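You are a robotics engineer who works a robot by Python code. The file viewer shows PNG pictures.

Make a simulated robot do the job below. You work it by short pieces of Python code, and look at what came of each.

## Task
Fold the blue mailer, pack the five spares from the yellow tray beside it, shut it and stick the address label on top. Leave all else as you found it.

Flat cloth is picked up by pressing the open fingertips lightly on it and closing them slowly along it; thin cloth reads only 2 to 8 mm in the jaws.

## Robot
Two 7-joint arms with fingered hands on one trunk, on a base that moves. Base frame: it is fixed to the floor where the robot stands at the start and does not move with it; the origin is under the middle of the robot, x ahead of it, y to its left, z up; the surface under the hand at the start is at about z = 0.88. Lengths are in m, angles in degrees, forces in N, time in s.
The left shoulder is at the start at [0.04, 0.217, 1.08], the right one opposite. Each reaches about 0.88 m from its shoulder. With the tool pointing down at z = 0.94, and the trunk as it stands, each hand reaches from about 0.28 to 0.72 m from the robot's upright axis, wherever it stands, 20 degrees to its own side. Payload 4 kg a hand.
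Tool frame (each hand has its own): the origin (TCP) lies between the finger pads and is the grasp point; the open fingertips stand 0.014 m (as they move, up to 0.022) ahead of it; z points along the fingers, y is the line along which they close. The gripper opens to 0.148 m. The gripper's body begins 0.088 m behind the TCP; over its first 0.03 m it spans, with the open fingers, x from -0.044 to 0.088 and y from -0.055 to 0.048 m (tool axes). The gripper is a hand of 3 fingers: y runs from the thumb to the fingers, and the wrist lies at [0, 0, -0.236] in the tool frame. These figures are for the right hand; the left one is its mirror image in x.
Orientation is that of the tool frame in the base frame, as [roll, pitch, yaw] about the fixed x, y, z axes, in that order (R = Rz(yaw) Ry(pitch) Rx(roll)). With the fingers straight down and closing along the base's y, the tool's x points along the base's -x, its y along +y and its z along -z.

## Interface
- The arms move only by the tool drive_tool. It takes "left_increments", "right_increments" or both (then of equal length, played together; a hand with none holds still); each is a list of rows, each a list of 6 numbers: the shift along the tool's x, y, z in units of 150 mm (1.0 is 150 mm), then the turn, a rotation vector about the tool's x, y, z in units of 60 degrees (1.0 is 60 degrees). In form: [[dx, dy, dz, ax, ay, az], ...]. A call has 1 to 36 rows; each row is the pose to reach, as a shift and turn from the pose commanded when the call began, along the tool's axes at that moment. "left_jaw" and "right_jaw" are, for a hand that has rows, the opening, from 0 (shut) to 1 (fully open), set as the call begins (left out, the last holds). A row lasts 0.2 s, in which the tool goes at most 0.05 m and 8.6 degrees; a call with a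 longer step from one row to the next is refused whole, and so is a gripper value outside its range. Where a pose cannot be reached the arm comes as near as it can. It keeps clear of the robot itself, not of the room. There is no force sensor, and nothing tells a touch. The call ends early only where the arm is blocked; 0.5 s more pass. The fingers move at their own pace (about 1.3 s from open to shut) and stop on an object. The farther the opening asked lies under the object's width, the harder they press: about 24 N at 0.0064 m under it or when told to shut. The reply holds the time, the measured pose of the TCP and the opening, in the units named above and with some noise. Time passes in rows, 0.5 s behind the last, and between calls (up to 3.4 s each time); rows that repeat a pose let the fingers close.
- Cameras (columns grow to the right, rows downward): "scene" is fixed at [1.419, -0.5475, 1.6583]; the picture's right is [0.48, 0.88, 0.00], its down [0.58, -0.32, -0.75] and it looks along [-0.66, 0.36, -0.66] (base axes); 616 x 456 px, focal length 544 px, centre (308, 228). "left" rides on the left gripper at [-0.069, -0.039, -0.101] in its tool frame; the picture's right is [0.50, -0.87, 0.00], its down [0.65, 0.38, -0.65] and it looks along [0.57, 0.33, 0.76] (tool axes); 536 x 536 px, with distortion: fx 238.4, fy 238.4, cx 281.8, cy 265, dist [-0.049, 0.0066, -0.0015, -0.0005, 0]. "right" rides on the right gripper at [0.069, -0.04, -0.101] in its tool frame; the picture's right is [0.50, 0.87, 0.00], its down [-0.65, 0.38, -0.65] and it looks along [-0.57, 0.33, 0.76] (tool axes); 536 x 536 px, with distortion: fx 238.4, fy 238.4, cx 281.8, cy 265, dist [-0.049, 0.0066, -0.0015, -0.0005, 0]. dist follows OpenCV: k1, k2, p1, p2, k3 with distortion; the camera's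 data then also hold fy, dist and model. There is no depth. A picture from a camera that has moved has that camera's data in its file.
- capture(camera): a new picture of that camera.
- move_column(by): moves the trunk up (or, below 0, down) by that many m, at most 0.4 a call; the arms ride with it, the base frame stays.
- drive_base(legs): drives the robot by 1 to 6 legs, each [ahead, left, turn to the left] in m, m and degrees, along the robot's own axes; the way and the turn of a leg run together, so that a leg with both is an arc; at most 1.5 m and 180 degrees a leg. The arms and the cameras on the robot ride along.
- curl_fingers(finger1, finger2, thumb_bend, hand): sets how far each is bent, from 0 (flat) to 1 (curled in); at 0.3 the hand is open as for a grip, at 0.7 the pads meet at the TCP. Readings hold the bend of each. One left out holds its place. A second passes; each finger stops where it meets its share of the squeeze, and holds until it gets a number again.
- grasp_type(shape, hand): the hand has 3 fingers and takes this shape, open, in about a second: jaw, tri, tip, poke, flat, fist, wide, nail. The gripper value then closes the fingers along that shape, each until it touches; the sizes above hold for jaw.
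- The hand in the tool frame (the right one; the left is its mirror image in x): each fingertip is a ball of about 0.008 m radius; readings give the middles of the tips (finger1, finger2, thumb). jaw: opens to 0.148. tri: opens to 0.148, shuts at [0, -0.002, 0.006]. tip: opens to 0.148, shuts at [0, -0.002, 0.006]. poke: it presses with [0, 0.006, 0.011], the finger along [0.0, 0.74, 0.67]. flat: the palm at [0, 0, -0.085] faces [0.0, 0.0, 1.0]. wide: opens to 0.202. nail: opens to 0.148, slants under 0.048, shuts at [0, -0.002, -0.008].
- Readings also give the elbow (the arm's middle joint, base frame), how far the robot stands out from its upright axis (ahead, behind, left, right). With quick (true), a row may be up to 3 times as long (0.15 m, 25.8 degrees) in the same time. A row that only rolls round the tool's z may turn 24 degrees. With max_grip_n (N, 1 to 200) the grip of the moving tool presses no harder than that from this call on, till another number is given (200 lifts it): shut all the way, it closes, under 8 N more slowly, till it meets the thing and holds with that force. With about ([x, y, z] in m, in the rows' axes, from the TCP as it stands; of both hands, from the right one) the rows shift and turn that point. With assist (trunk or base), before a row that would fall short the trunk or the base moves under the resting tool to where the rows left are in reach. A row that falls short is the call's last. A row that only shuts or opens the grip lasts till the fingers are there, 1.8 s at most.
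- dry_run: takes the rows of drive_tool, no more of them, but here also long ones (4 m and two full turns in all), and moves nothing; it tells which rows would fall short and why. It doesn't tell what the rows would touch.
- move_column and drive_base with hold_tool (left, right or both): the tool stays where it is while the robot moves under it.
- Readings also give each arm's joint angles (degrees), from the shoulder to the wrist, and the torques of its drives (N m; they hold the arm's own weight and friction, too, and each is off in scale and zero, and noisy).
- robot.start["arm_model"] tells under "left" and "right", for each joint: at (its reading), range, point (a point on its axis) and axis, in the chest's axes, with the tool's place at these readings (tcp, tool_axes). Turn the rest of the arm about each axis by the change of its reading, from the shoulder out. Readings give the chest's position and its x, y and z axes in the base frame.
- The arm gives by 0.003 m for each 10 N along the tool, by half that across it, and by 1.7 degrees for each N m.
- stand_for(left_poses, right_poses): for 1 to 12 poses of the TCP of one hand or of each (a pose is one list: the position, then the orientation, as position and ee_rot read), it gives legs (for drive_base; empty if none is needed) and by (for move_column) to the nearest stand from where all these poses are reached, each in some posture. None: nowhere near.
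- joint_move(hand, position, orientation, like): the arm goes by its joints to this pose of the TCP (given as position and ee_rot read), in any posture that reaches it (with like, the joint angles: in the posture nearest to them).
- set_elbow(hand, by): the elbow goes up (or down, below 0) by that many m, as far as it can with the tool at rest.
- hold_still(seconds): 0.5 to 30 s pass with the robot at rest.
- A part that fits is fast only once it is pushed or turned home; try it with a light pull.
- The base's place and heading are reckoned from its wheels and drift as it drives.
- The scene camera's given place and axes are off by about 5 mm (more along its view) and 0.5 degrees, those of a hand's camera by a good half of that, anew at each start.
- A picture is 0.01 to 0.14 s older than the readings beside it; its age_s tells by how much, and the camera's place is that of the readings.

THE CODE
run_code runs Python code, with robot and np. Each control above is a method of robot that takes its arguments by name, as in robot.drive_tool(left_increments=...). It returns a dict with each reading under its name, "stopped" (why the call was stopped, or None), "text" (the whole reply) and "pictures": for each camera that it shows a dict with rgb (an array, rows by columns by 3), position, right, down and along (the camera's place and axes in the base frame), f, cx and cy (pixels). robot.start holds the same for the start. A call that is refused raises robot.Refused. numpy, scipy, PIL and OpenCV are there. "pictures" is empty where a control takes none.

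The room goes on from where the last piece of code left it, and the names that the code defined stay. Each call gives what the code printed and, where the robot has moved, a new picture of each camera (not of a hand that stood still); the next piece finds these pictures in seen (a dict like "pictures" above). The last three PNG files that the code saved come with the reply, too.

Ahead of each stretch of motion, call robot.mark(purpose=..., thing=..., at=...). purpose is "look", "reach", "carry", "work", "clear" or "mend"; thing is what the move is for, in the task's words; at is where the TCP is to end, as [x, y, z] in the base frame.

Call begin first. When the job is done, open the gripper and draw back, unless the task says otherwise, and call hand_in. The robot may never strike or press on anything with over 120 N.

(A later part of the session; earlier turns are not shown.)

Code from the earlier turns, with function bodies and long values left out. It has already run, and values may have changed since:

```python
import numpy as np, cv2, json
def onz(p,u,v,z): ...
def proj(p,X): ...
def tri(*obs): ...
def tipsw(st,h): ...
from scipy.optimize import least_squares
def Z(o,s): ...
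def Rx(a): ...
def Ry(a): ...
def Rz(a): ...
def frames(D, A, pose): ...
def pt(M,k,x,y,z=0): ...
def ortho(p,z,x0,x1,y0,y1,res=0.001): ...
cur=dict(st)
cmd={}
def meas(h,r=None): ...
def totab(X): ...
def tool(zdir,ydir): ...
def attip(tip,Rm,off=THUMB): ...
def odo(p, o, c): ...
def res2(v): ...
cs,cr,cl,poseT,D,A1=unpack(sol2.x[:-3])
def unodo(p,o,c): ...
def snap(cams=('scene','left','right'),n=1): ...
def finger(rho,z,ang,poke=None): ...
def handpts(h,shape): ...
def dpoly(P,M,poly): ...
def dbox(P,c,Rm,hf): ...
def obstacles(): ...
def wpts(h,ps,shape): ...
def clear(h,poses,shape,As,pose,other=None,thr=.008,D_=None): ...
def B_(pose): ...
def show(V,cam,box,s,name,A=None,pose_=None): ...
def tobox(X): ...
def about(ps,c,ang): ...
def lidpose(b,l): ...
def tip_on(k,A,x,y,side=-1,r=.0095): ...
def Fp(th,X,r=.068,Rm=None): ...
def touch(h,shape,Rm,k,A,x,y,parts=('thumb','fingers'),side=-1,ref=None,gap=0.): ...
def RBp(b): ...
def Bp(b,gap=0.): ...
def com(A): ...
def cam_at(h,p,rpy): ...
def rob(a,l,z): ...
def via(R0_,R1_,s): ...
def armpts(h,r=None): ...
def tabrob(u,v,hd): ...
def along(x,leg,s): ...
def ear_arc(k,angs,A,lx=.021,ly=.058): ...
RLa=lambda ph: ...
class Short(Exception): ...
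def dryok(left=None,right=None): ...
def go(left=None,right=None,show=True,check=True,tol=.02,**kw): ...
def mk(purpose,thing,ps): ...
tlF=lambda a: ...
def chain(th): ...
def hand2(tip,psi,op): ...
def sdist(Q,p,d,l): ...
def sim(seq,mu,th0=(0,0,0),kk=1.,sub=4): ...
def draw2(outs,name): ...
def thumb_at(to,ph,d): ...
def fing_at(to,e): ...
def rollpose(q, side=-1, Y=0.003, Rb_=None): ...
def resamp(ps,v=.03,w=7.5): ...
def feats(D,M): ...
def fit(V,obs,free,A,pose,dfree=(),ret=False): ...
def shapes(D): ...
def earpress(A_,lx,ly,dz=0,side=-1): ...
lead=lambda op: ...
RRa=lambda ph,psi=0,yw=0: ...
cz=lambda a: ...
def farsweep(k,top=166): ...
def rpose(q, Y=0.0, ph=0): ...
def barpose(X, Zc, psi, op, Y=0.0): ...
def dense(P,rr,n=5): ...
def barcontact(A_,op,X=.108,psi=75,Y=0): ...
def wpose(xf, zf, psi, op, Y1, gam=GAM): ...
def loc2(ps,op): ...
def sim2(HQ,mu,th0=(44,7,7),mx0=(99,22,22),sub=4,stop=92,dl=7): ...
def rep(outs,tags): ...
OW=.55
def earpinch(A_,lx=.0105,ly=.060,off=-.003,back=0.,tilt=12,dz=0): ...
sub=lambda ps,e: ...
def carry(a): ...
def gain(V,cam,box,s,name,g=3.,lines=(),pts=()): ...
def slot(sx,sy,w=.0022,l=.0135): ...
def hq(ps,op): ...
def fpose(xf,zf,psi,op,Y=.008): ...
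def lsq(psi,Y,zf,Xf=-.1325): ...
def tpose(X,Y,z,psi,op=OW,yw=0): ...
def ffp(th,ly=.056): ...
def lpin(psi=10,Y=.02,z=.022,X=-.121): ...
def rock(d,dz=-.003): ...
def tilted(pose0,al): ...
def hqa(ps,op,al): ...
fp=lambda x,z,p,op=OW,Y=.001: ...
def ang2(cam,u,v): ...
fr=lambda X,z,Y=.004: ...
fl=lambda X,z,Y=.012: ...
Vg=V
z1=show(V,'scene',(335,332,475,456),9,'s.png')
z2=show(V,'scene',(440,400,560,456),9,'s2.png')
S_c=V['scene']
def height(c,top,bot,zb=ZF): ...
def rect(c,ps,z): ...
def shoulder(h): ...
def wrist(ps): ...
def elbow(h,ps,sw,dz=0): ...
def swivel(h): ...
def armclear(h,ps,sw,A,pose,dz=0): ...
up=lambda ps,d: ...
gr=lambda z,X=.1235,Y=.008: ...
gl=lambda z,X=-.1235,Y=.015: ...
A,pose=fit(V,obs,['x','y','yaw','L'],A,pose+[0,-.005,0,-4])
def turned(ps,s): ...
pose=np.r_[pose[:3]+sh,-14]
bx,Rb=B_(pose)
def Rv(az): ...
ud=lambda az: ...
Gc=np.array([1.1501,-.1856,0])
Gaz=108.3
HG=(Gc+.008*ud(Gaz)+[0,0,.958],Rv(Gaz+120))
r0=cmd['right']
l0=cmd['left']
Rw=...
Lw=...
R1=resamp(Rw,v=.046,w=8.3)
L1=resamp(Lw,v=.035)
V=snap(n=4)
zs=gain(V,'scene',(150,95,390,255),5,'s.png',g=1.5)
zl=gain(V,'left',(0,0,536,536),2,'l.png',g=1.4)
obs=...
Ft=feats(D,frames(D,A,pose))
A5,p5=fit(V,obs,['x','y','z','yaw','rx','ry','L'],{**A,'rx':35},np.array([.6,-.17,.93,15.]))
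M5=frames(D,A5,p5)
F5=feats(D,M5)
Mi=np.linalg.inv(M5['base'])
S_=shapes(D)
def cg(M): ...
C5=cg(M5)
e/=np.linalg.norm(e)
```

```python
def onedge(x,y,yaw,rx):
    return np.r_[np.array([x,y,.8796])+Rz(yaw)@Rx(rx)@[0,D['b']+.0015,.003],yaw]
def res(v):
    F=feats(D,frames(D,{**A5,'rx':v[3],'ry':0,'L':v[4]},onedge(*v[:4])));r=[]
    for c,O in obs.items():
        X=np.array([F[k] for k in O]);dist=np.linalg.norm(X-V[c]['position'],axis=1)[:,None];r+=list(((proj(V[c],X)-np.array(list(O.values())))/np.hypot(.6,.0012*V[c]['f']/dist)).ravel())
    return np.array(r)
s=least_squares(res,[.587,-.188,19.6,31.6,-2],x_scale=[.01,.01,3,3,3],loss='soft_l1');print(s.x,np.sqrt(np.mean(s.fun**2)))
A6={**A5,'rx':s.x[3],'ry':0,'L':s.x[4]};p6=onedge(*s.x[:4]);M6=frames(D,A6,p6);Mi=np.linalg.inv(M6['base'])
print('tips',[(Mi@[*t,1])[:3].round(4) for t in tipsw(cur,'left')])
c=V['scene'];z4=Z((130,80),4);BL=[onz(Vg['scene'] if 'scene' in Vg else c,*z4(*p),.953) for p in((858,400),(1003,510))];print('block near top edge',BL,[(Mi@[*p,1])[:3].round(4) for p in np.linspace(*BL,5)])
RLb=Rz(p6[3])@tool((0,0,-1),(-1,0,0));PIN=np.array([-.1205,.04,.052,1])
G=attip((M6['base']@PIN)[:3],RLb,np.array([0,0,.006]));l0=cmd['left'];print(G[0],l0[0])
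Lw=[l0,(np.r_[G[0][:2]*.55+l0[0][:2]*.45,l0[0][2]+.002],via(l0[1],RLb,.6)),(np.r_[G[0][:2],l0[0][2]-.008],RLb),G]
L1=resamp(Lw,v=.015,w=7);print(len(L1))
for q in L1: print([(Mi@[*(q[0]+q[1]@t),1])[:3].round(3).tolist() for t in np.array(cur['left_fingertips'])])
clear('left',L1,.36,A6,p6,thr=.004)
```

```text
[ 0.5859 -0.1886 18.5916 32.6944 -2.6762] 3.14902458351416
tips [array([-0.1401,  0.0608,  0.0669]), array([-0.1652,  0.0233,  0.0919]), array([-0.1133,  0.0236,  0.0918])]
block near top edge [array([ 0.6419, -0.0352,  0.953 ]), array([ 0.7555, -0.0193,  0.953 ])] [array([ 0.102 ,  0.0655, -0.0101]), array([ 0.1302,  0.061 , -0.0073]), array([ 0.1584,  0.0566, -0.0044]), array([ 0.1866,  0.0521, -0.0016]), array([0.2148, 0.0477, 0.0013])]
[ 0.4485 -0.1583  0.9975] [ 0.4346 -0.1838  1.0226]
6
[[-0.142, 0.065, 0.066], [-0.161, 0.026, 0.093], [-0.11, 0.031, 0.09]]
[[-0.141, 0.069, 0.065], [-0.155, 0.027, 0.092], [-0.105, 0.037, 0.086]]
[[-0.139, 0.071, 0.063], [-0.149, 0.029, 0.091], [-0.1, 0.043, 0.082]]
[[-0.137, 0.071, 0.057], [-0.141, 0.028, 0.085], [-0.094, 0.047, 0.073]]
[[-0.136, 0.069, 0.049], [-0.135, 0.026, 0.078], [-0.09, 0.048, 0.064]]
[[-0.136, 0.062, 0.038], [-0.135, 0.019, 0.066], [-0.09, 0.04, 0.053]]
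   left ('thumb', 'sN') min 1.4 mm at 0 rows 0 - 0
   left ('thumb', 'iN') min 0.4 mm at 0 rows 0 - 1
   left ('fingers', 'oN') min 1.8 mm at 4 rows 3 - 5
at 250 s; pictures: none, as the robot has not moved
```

```python
RLb=Rz(19.2)@tool((0,0,-1),(-1,0,0));PIN=np.array([-.122,.04,.052,1])
G=attip((M5['base']@PIN)[:3],RLb,np.array([0,0,.006]));print(G[0])
Lw=[l0,(np.r_[G[0][:2]*.55+l0[0][:2]*.45,l0[0][2]+.002],via(l0[1],RLb,.6)),(np.r_[G[0][:2],l0[0][2]-.008],RLb),G]
L1=resamp(Lw,v=.016,w=8);print(len(L1));clear('left',L1,.42,A5,p5,thr=.004)
mk('mend','blue mailer: take hold of the tipped box',G)
go(left=L1,left_jaw=.42,show=False)
Vm=snap(('left','scene'),n=1)
go(left=[G],left_jaw=0,max_grip_n=12)
V=snap(('left','scene'),n=2)
show(V,'scene',(150,95,390,255),5,'s.png',A5,p5);show(V,'left',(0,0,536,536),2,'l.png',A5,p5)
Mi=np.linalg.inv(M5['base']);print([(Mi@[*t,1])[:3].round(4) for t in tipsw(cur,'left')])
```

```text
[ 0.4435 -0.158   0.99  ]
6
   left ('fingers', 'oN') min 3.2 mm at 0 rows 0 - 0
left [ 0.4441 -0.1573  0.9913] [180.0, 0.0, -71.0] err mm [0.6 0.7 1.3] deg [-0.  -0.   0.2] gap 0.0087 bend [0.69, 0.69, 0.65] 
   q [118.9, 19.7, -118.0, 70.7, -90.1, 101.3, -68.5] tau [19.69, -0.16, 5.18, -3.03, -0.12, 0.05, 0.03] elb [0.3085, -0.4059, 1.2424]
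right [ 1.1433 -0.1768  0.9558] [-180.0, 0.1, 138.3] err mm [-4.3  1.2 -2.2] deg [ 0.  -0.1 -0. ] gap 0.0811 bend [0.48, 0.48, 0.48] 
   q [131.2, 67.1, -129.7, 78.1, -112.4, 112.8, -160.8] tau [9.09, -9.68, 7.41, -0.78, 0.16, -0.08, 0.0] elb [1.1848, -0.4551, 1.1789]
t 255.4 chest [0.6733, -0.7075, 1.0819]
[array([-0.1262,  0.0463,  0.0498]), array([-0.1265,  0.033 ,  0.0577]), array([-0.1019,  0.0409,  0.0512])]
at 255 s; pictures: scene, left, s.png, l.png
```

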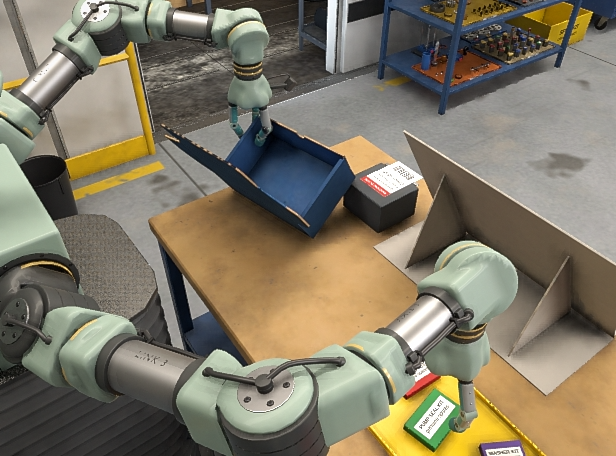

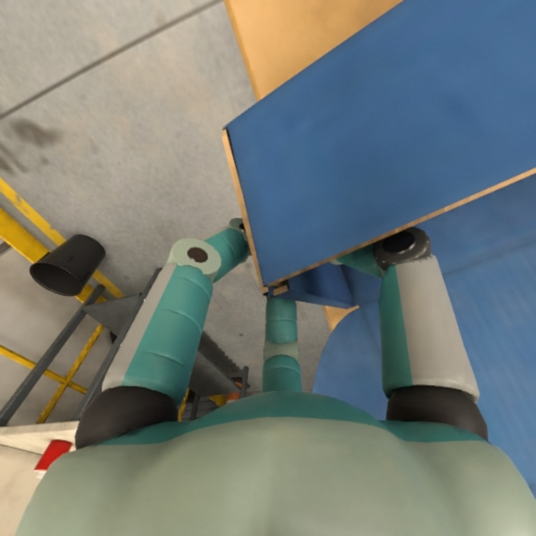

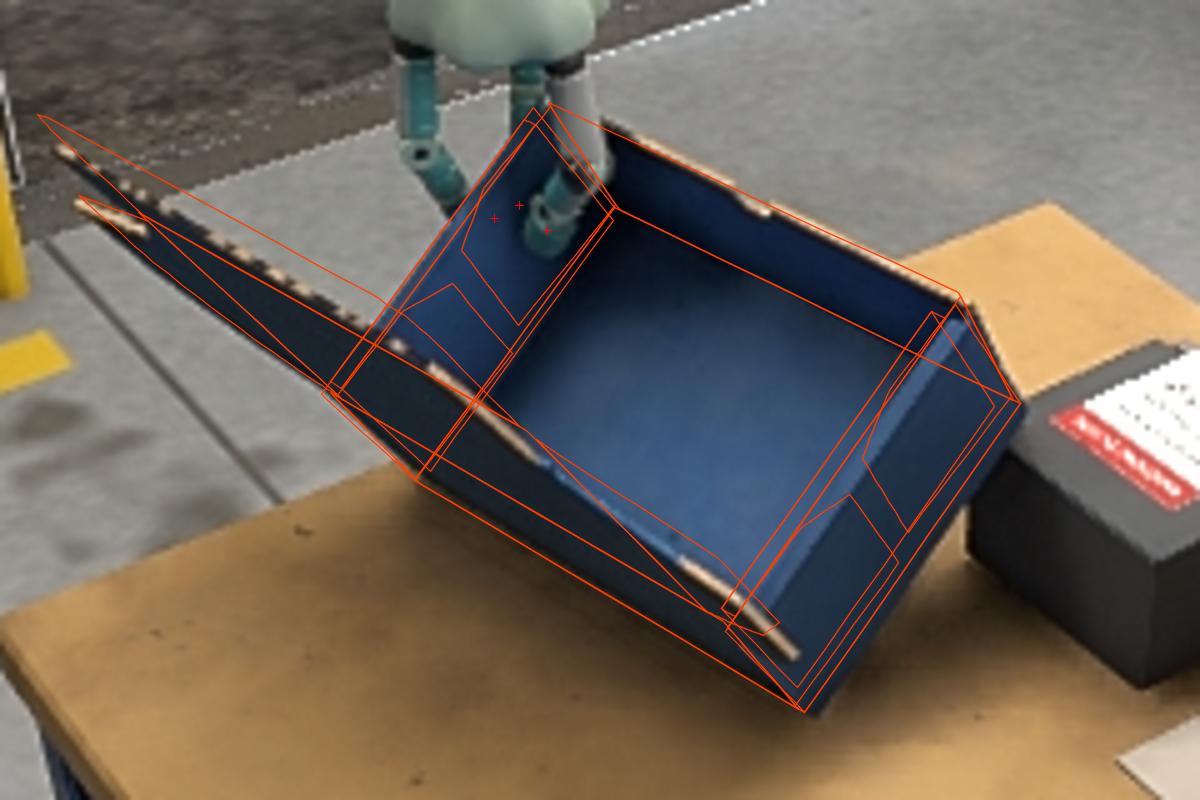

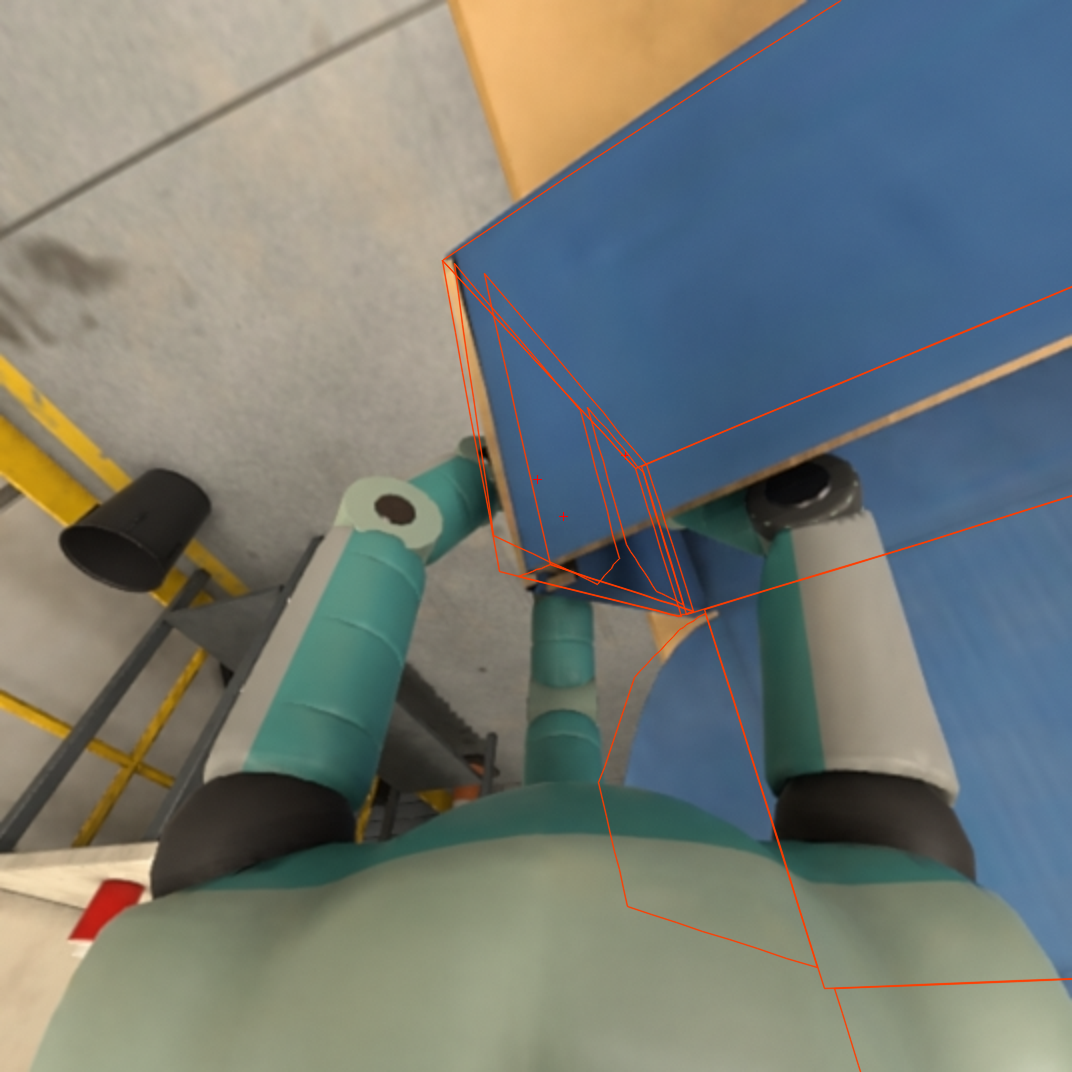

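```python
PF_=np.array([.636,-.262,.8826,-14.]);b2,R2_=B_(PF_)
G1=attip(b2(-.127,.04,.053),R2_@tool((0,0,-1),(-1,0,0)),np.array([0,0,.006]));G0=cmd['left'];print(G0[0],G1[0])
def mv(sxy,syaw,sz): return (np.r_[G0[0][:2]+(G1[0]-G0[0])[:2]*sxy,G0[0][2]+(G1[0]-G0[0])[2]*sz],via(G0[1],G1[1],syaw))
L1=[mv(*q) for q in[(.03,.06,-.02),(.12,.18,-.02),(.25,.32,.02),(.38,.46,.1),(.5,.6,.2),(.62,.72,.32),(.72,.8,.42)]]
mk('mend','blue mailer: bring it back and set it flat',G1)
go(left=L1)
V=snap(('left','scene'),n=2)
zs=show(V,'scene',(130,70,410,300),4,'s.png')
```

```text
[ 0.4435 -0.158   0.99  ] [ 0.5224 -0.1925  0.9416]
left [ 0.4997 -0.1821  0.9714] [179.8, -0.2, -97.3] err mm [-0.7  0.7  1.7] deg [-0.2  0.2 -0.1] gap 0.0092 bend [0.7, 0.71, 0.65] 
   q [117.8, 17.7, -114.7, 80.0, -90.6, 96.9, -81.4] tau [18.11, 1.5, 5.97, -2.76, 0.01, -0.07, 0.04] elb [0.3222, -0.4003, 1.2406]
right [ 1.1436 -0.1767  0.9556] [-180.0, 0.1, 138.3] err mm [-4.   1.3 -2.4] deg [ 0.  -0.1 -0. ] gap 0.0811 bend [0.48, 0.48, 0.48] 
   q [131.2, 67.1, -129.7, 78.1, -112.4, 112.8, -160.8] tau [9.26, -10.2, 7.43, -0.71, 0.13, 0.01, 0.07] elb [1.1848, -0.4551, 1.1789]
t 257.3 chest [0.6738, -0.7074, 1.0819]
at 257 s; pictures: scene, left, s.png
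```

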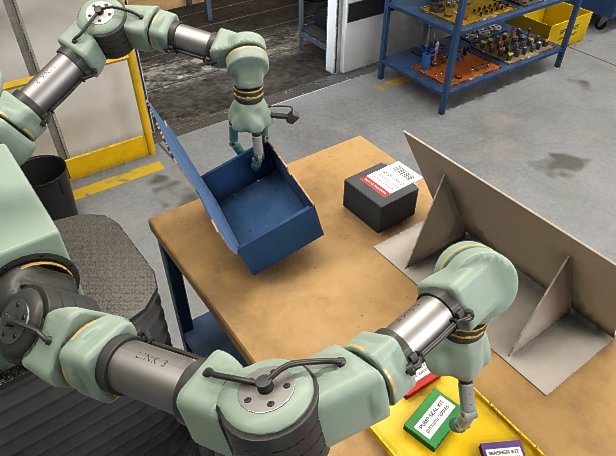

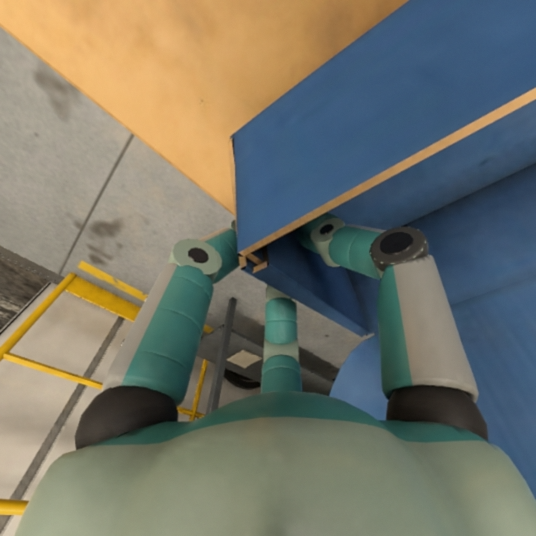

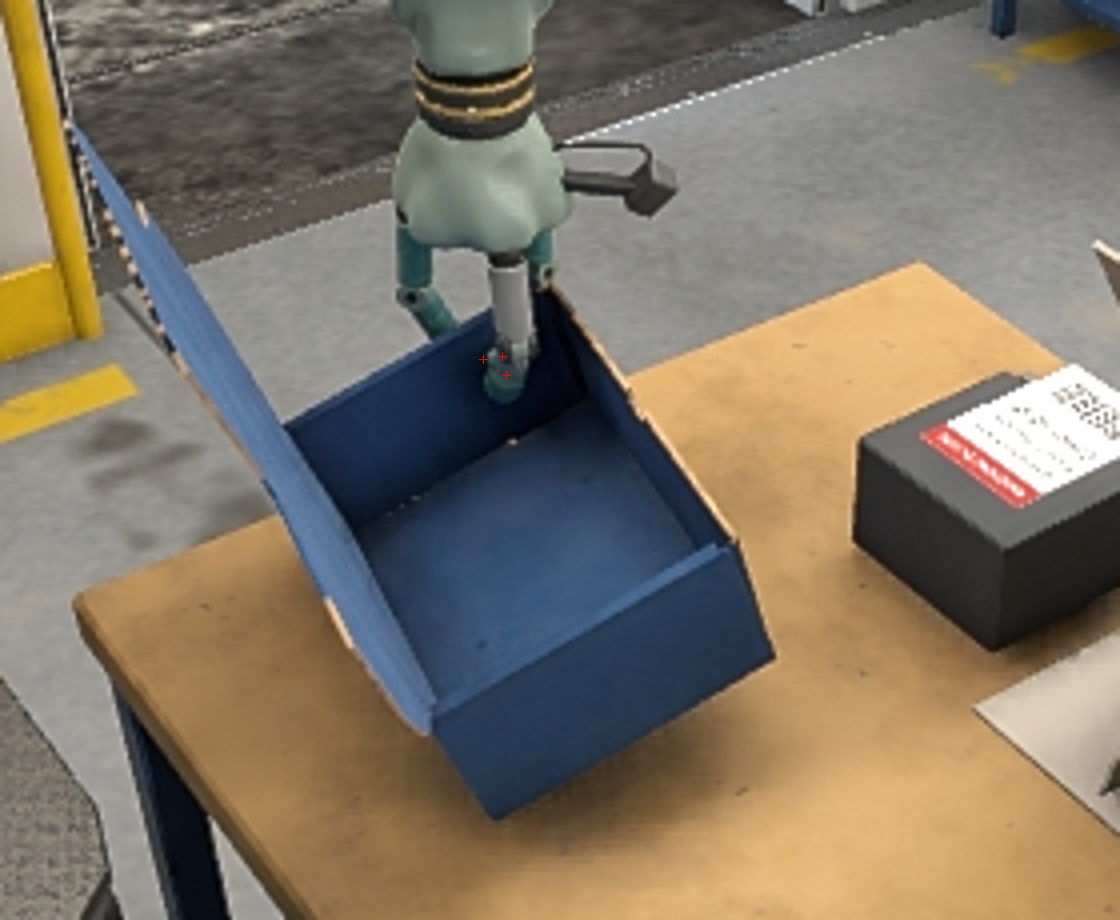

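```python
obs={'scene':{'base1o':zs(497,820),'base2o':zs(775,656),'F2m':zs(736,541),'F3m':zs(553,286),'oF2m':zs(433,712)},'left':{'F3m':(241,254),'base3o':(232,136),'oN3m':(362,336)}}
A7,p7=fit(V,obs,['x','y','z','yaw','rx','ry'],{**A,'rx':18},np.array([.61,-.22,.905,-5.]))
M7=frames(D,A7,p7);Mi=np.linalg.inv(M7['base']);ps=meas('left');tc=(Mi@[*ps[0],1])[:3];print(tc,[(Mi@[*t,1])[:3].round(4) for t in tipsw(cur,'left')])
F7=feats(D,M7);print(F7['base0o'],F7['base1o'])
```

```text
fit {'x': (0.625, 0.001), 'y': (-0.2151, 0.0009), 'z': (0.9091, 0.0015), 'yaw': (-4.0, 0.4), 'rx': (19.2, 0.7), 'ry': (-1.2, 0.7)} rms 0.95 table [0.1769 0.1961 0.9091]
[-0.1262  0.0433  0.0535] [array([-0.1303,  0.0461,  0.0462]), array([-0.1307,  0.0356,  0.0507]), array([-0.1101,  0.0417,  0.0491])]
[ 0.4968 -0.28    0.8775] [ 0.743  -0.2989  0.8824]
at 257 s; pictures: none, as the robot has not moved
```

```python
G0=cmd['left'];G1=(b2(-.1262,.043,.0505),Rz(-16.5)@tool((0,0,-1),(-1,0,0)))
L1=[mv(*q) for q in[(.2,.2,.1),(.48,.48,.3),(.74,.74,.52),(.92,.92,.74),(1,1,.9),(1,1,1)]]
go(left=L1,show=False)
go(left=[G1],left_jaw=.4)
print(cur['left_fingertips'])
V=snap(('left','scene'),n=3);pose=PF_;bx,Rb=B_(pose);A={**A,'rx':0,'ry':0}
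zs=show(V,'scene',(130,70,410,300),4,'s.png',A,pose);zl=show(V,'left',(0,0,536,536),2,'l.png',A,pose)
```

```text
left [ 0.5242 -0.188   0.9327] [179.9, 0.0, -106.7] err mm [ 0.2  1.7 -0.4] deg [-0.1 -0.   0.2] gap 0.0597 bend [0.54, 0.54, 0.54] 
   q [114.7, 16.1, -115.0, 83.4, -91.0, 91.2, -83.6] tau [19.46, 2.0, 5.4, -2.64, -0.2, 0.0, 0.02] elb [0.3312, -0.3897, 1.2207]
right [ 1.1433 -0.1768  0.9558] [-179.9, 0.2, 138.4] err mm [-4.3  1.2 -2.2] deg [ 0.1 -0.2 -0.1] gap 0.0811 bend [0.48, 0.48, 0.48] 
   q [131.1, 67.2, -129.6, 78.2, -112.4, 112.6, -160.6] tau [9.75, -9.4, 6.87, -1.23, 0.23, -0.05, 0.08] elb [1.186, -0.4563, 1.1795]
t 260.1 chest [0.6732, -0.7069, 1.0838]
[[-0.0324, 0.0187, 0.0054], [0.0321, 0.019, 0.0061], [0.0007, -0.0384, 0.0056]]
at 260 s; pictures: scene, left, s.png, l.png
```

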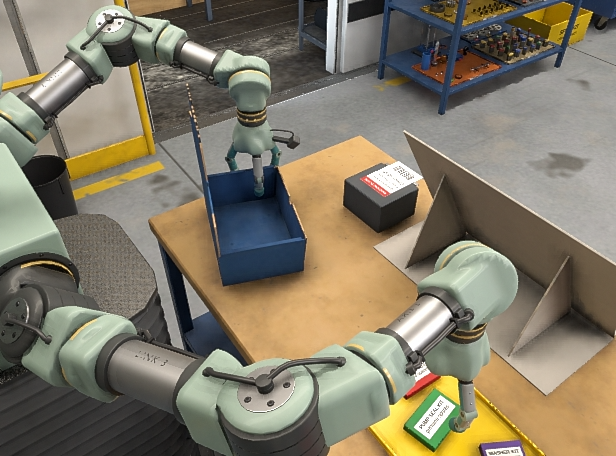

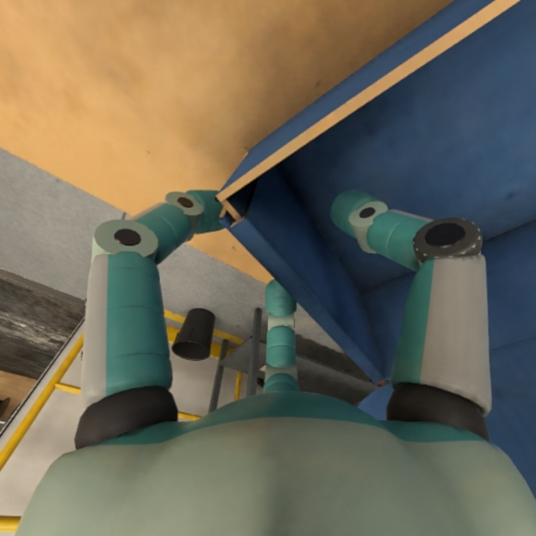

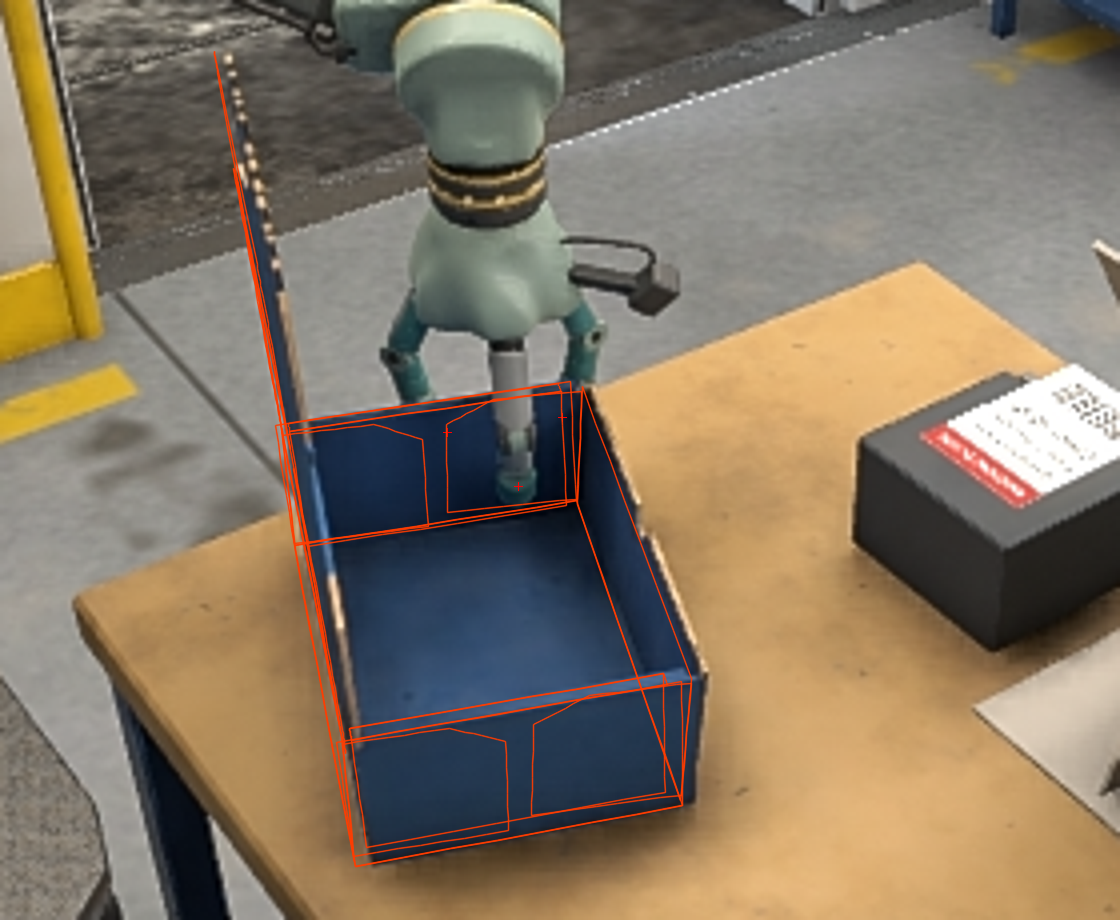

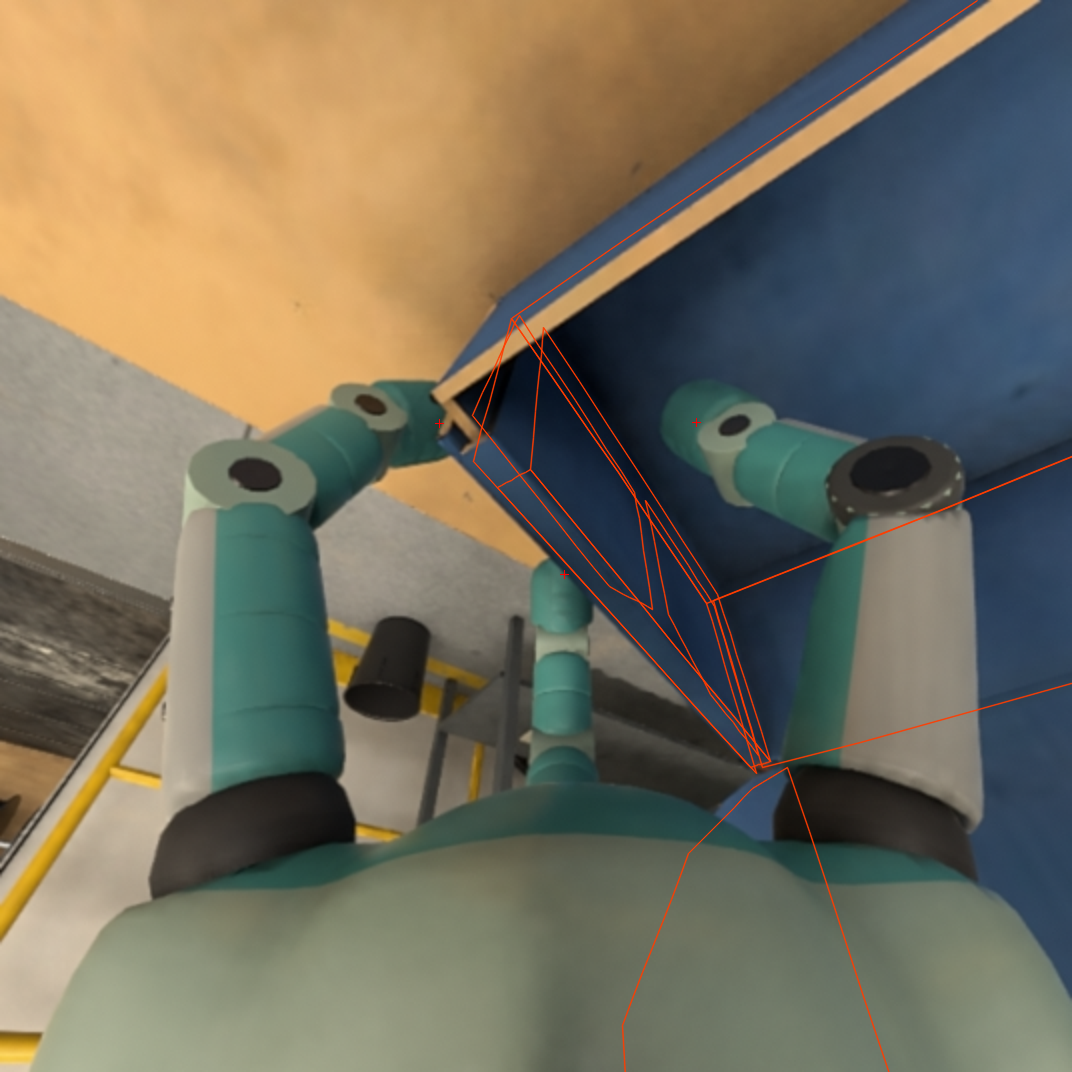

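```python
obs={'scene':{'base1o':zs(370,862),'base2o':zs(695,802),'F2m':zs(705,672),'F3m':zs(585,388),'oF2m':zs(358,742)},'left':{'F3m':zl(437,395),'base3o':zl(500,300),'oN3m':zl(760,768),'oN2m':zl(446,437)}}
A,pose=fit(V,obs,['x','y','yaw','F'],A,pose);bx,Rb=B_(pose)
VG=snap(('right',),n=6)
za=gain(VG,'right',(40,0,380,270),4,'a.png',g=1.1);zb=gain(VG,'right',(230,240,420,350),7,'b.png',g=1.2)
```

```text
fit {'x': (0.6379, 0.0008), 'y': (-0.2555, 0.0007), 'yaw': (-13.5, 0.3), 'F': (87.2, 1.0)} rms 1.1 table [0.1848 0.1544 0.8826]
at 260 s; pictures: a.png, b.png
```

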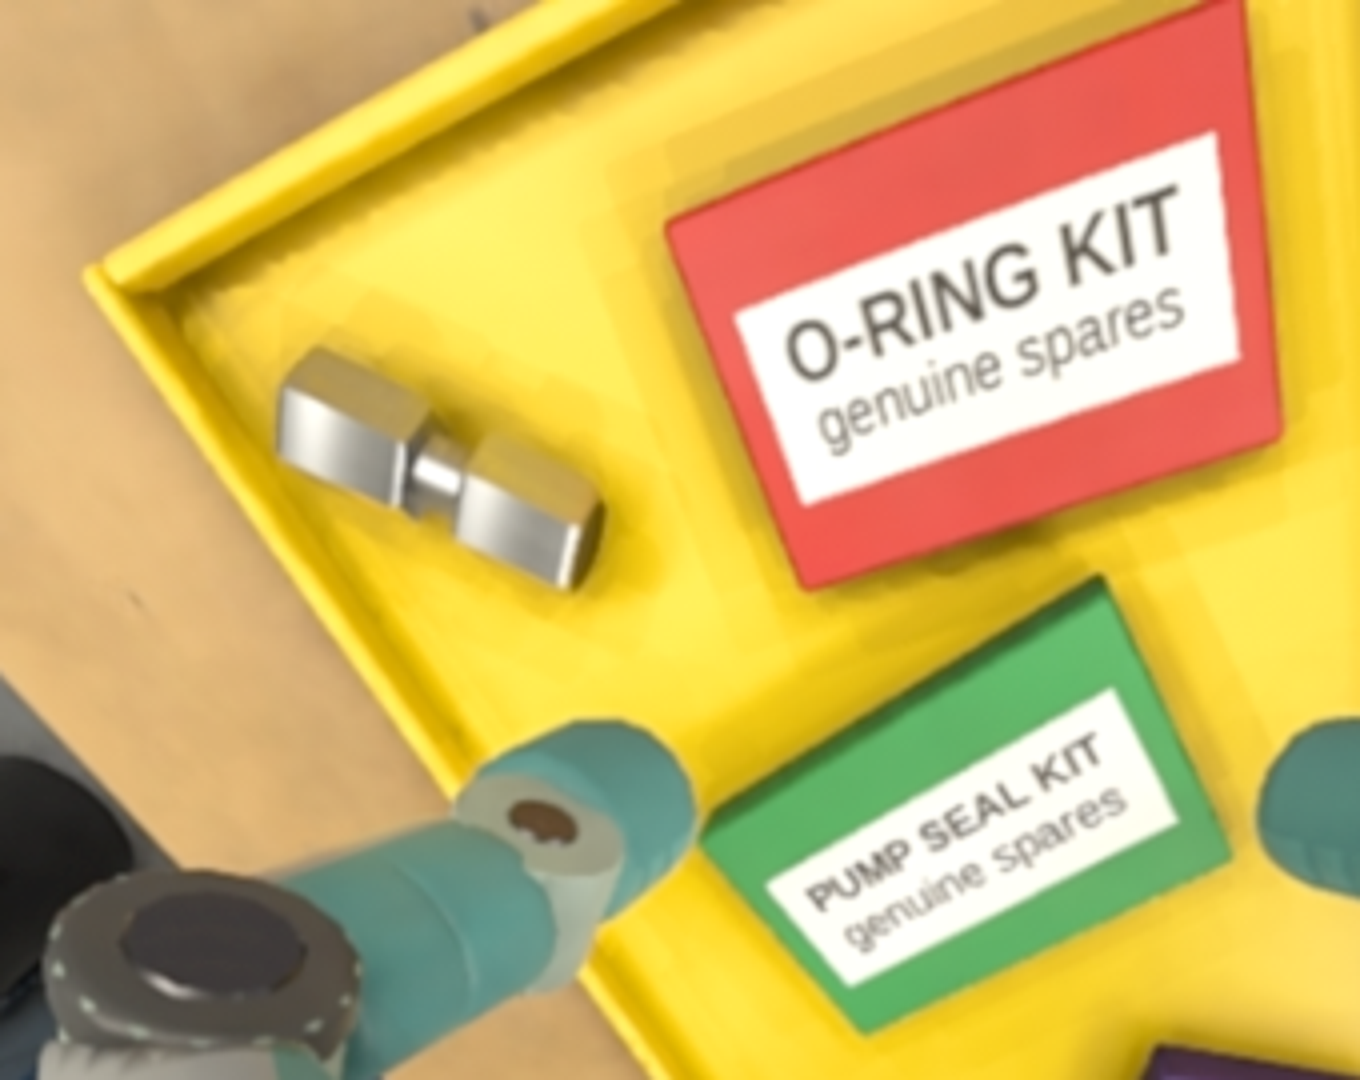

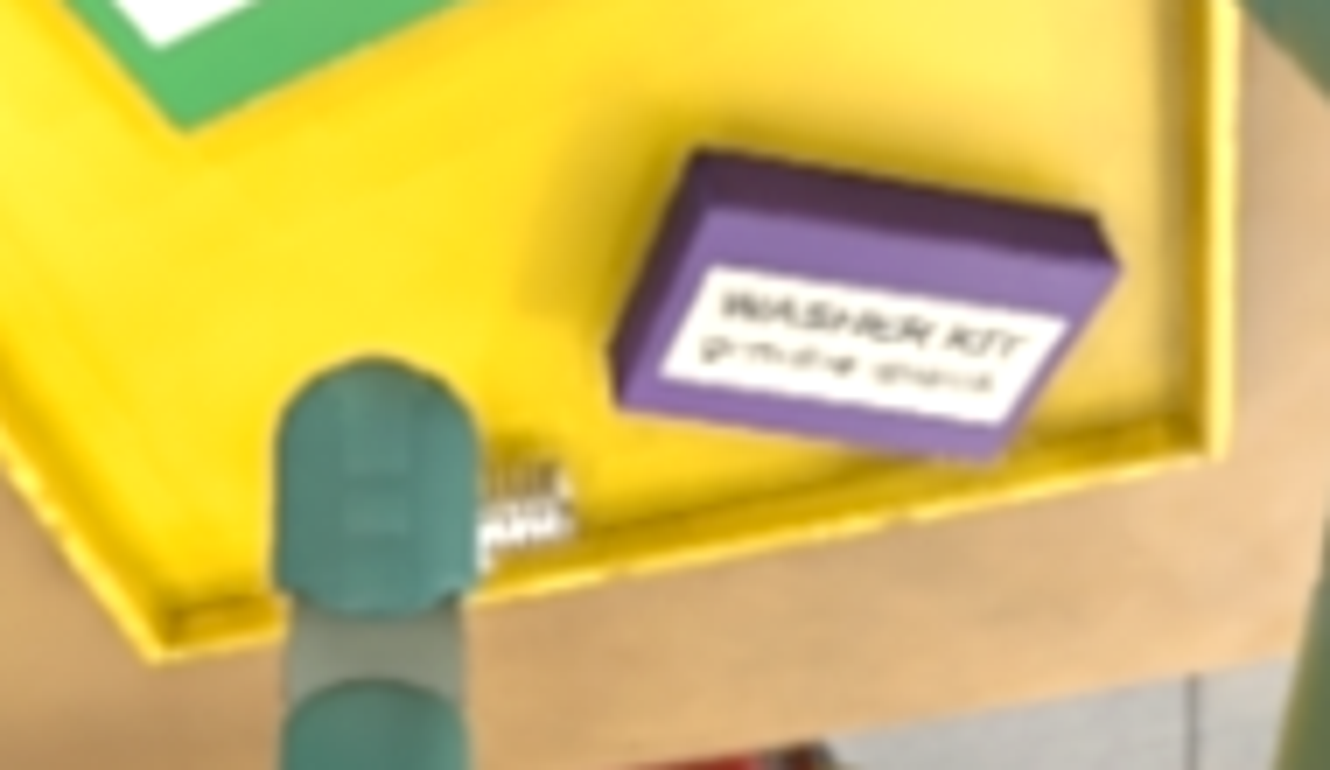

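```python
c=VG['right']
prs={'red0':(za(668,226),z1(474,385)),'red3':(za(808,590),z1(650,573)),'red2':(za(1282,434),z1(960,378)),'g0':(za(702,843),z1(622,832)),'g2':(za(1232,856),z1(1170,697)),'g3':(za(866,1033),z1(895,1045)),'g1':(za(1110,592),z1(900,503)),
'lab0':(za(735,315),z1(538,410)),'lab3':(za(803,505),z1(632,512)),'lab2':(za(1241,357),z1(898,338)),'glab':(za(850,987),z1(852,968)),'glab2':(za(1179,821),z1(1088,668)),
'p0':(zb(708,206),z2(365,392)),'p1':(zb(1120,265),z2(716,358)),'p0b':(zb(695,150),z2(345,428)),'tray':(za(84,272),z1(36,530))}
for k,(a,b) in prs.items(): print(k,tri((c,*a),(S_c,*b)))
```

```text
red0 (array([ 1.0553, -0.2012,  0.8895]), [0.003242411261302868, 0.0032424112613027357])
red3 (array([ 1.1028, -0.1966,  0.8938]), [0.003974471415316593, 0.003974471415316545])
red2 (array([ 1.0966, -0.1234,  0.8944]), [0.003911143567185665, 0.003911143567185588])
g0 (array([ 1.1405, -0.2298,  0.8954]), [0.0045938975451721145, 0.004593897545172115])
g2 (array([ 1.1633, -0.1332,  0.8966]), [0.0038686773787594618, 0.0038686773787594223])
g3 (array([ 1.1906, -0.2122,  0.8958]), [0.004850169201598419, 0.004850169201598499])
g1 (array([ 1.1127, -0.1502,  0.8962]), [0.0038718023869346715, 0.0038718023869347322])
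lab0 (array([ 1.0666, -0.1952,  0.8928]), [0.0034325532179128146, 0.0034325532179126724])
lab3 (array([ 1.0914, -0.1931,  0.8942]), [0.0032475727953091816, 0.003247572795309295])
lab2 (array([ 1.0857, -0.1291,  0.8961]), [0.003862494202130609, 0.0038624942021307416])
glab (array([ 1.1774, -0.2114,  0.8972]), [0.0043661794775070265, 0.004366179477507062])
glab2 (array([ 1.1533, -0.1427,  0.8981]), [0.003986562253470817, 0.003986562253470821])
p0 (array([ 1.2161, -0.1496,  0.8968]), [0.0040118856229077095, 0.004011885622907774])
p1 (array([ 1.2382, -0.0959,  0.8968]), [0.003315037541396293, 0.0033150375413963868])
p0b (array([ 1.2162, -0.15  ,  0.8852]), [0.004461084646176719, 0.0044610846461768])
tray (array([ 1.0409, -0.2857,  0.8867]), [0.002602852582857655, 0.002602852582857905])
at 260 s; pictures: none, as the robot has not moved
```

```python
for z in(.894,.8965,.899):
    print(z);Pg=rect(c,[za(702,843),za(1110,592),za(1232,856),za(866,1033)],z);Pr=rect(c,[za(668,226),za(1243,-10),za(1282,434),za(808,590)],z);Pp=rect(c,[zb(708,206),zb(1120,265),zb(995,462),zb(620,407)],z)
print('purple h',height(c,zb(708,206),zb(695,150),.883),height(c,zb(1120,265),zb(1095,215),.883))
from PIL import Image
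im=ortho(c,.890,1.02,1.33,-.30,-.06,.0003);im=cv2.rotate(im,cv2.ROTATE_90_CLOCKWISE);im=np.ascontiguousarray(im)
for x in np.arange(1.04,1.33,.02): u=int((x-1.02)/.0003);cv2.line(im,(u,0),(u,8),(0,0,255));cv2.putText(im,'%.2f'%x,(u-15,22),0,.4,(0,0,255))
for y in np.arange(-.28,-.06,.02): v=int((-.06-y)/.0003);cv2.line(im,(0,v),(8,v),(0,0,255));cv2.putText(im,'%.2f'%y,(10,v+4),0,.4,(0,0,255))
Image.fromarray(im).save('o.png')
```

```text
0.894
[ 1.1556 -0.1781  0.894 ] L 0.0852 W 0.0542 ang 109.6 19.3
[ 1.0785 -0.1589  0.894 ] L 0.0748 W 0.0475 ang 95.4 5.1
[ 1.2514 -0.126   0.894 ] L 0.0593 W 0.0411 ang 67.2 -21.6
0.8965
[ 1.1543 -0.1778  0.8965] L 0.0839 W 0.0534 ang 109.6 19.3
[ 1.0784 -0.1589  0.8965] L 0.0737 W 0.0467 ang 95.4 5.1
[ 1.2486 -0.1266  0.8965] L 0.0584 W 0.0405 ang 67.2 -21.6
0.899
[ 1.153  -0.1775  0.899 ] L 0.0826 W 0.0525 ang 109.6 19.3
[ 1.0783 -0.1589  0.899 ] L 0.0725 W 0.046 ang 95.4 5.1
[ 1.2459 -0.1271  0.899 ] L 0.0574 W 0.0398 ang 67.2 -21.6
purple h (np.float64(0.0115), np.float64(0.07646892659374298)) (np.float64(0.0105), np.float64(0.21240190581194468))
at 260 s; pictures: o.png
```

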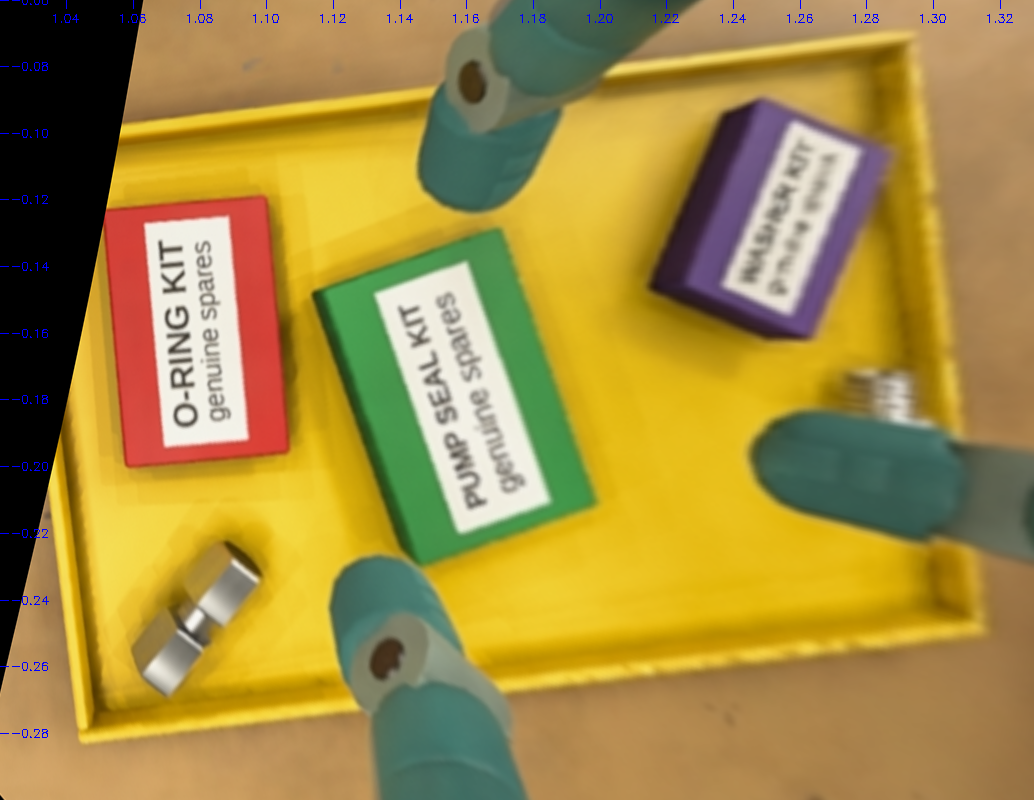

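```python
offT=np.array([.0042,-.0012,0])
Gc=np.array([1.1543,-.1778,0]);Gaz=109.6
PG=(Gc+.008*ud(Gaz)+offT+[0,0,.9008],Rv(Gaz+120))
R1=resamp([cmd['right'],up(PG,.03),(*up(PG,.008),.022),(*PG,.008)],v=.03)
l0=cmd['left'];LH=(bx(-.215,.04,.14),l0[1])
L1=resamp([l0,up(l0,.03),up(l0,.062),(bx(-.16,.04,.132),l0[1]),LH],v=.035);print(len(R1),len(L1))
clear('left',L1,.4,A,pose,thr=.005)
mk('reach','pump seal kit',PG)
go(left=L1,right=R1)
V=snap(n=2);zr=show(V,'right',(0,0,536,536),2,'r.png');show(V,'scene',(130,70,410,300),4,'s.png',A,pose);print(tipsw(cur,'right'))
```

```text
3 5
left [ 0.4381 -0.1671  1.0246] [-180.0, 0.1, -106.7] err mm [-0.  -0.5  2. ] deg [ 0.  -0.1  0.2] gap 0.0597 bend [0.54, 0.54, 0.54] 
   q [122.7, 20.2, -118.8, 70.5, -88.9, 104.3, -106.9] tau [19.21, -0.06, 4.64, -3.45, -0.2, 0.0, 0.04] elb [0.3048, -0.4199, 1.2643]
right [ 1.1541 -0.1687  0.9018] [179.9, 0.2, 139.8] err mm [-1.7  2.8  1. ] deg [-0.1 -0.2 -0.2] gap 0.0812 bend [0.48, 0.48, 0.48] 
   q [122.8, 68.9, -127.6, 78.0, -110.3, 103.6, -158.7] tau [9.54, -7.83, 6.63, -0.73, 0.15, 0.04, -0.01] elb [1.188, -0.4516, 1.1517]
t 261.7 chest [0.6729, -0.7071, 1.0838]
[[ 1.1371 -0.1234  0.8957]
 [ 1.2013 -0.1764  0.8961]
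 [ 1.1229 -0.2061  0.8958]]
at 262 s; pictures: scene, right, left, r.png, s.png
```

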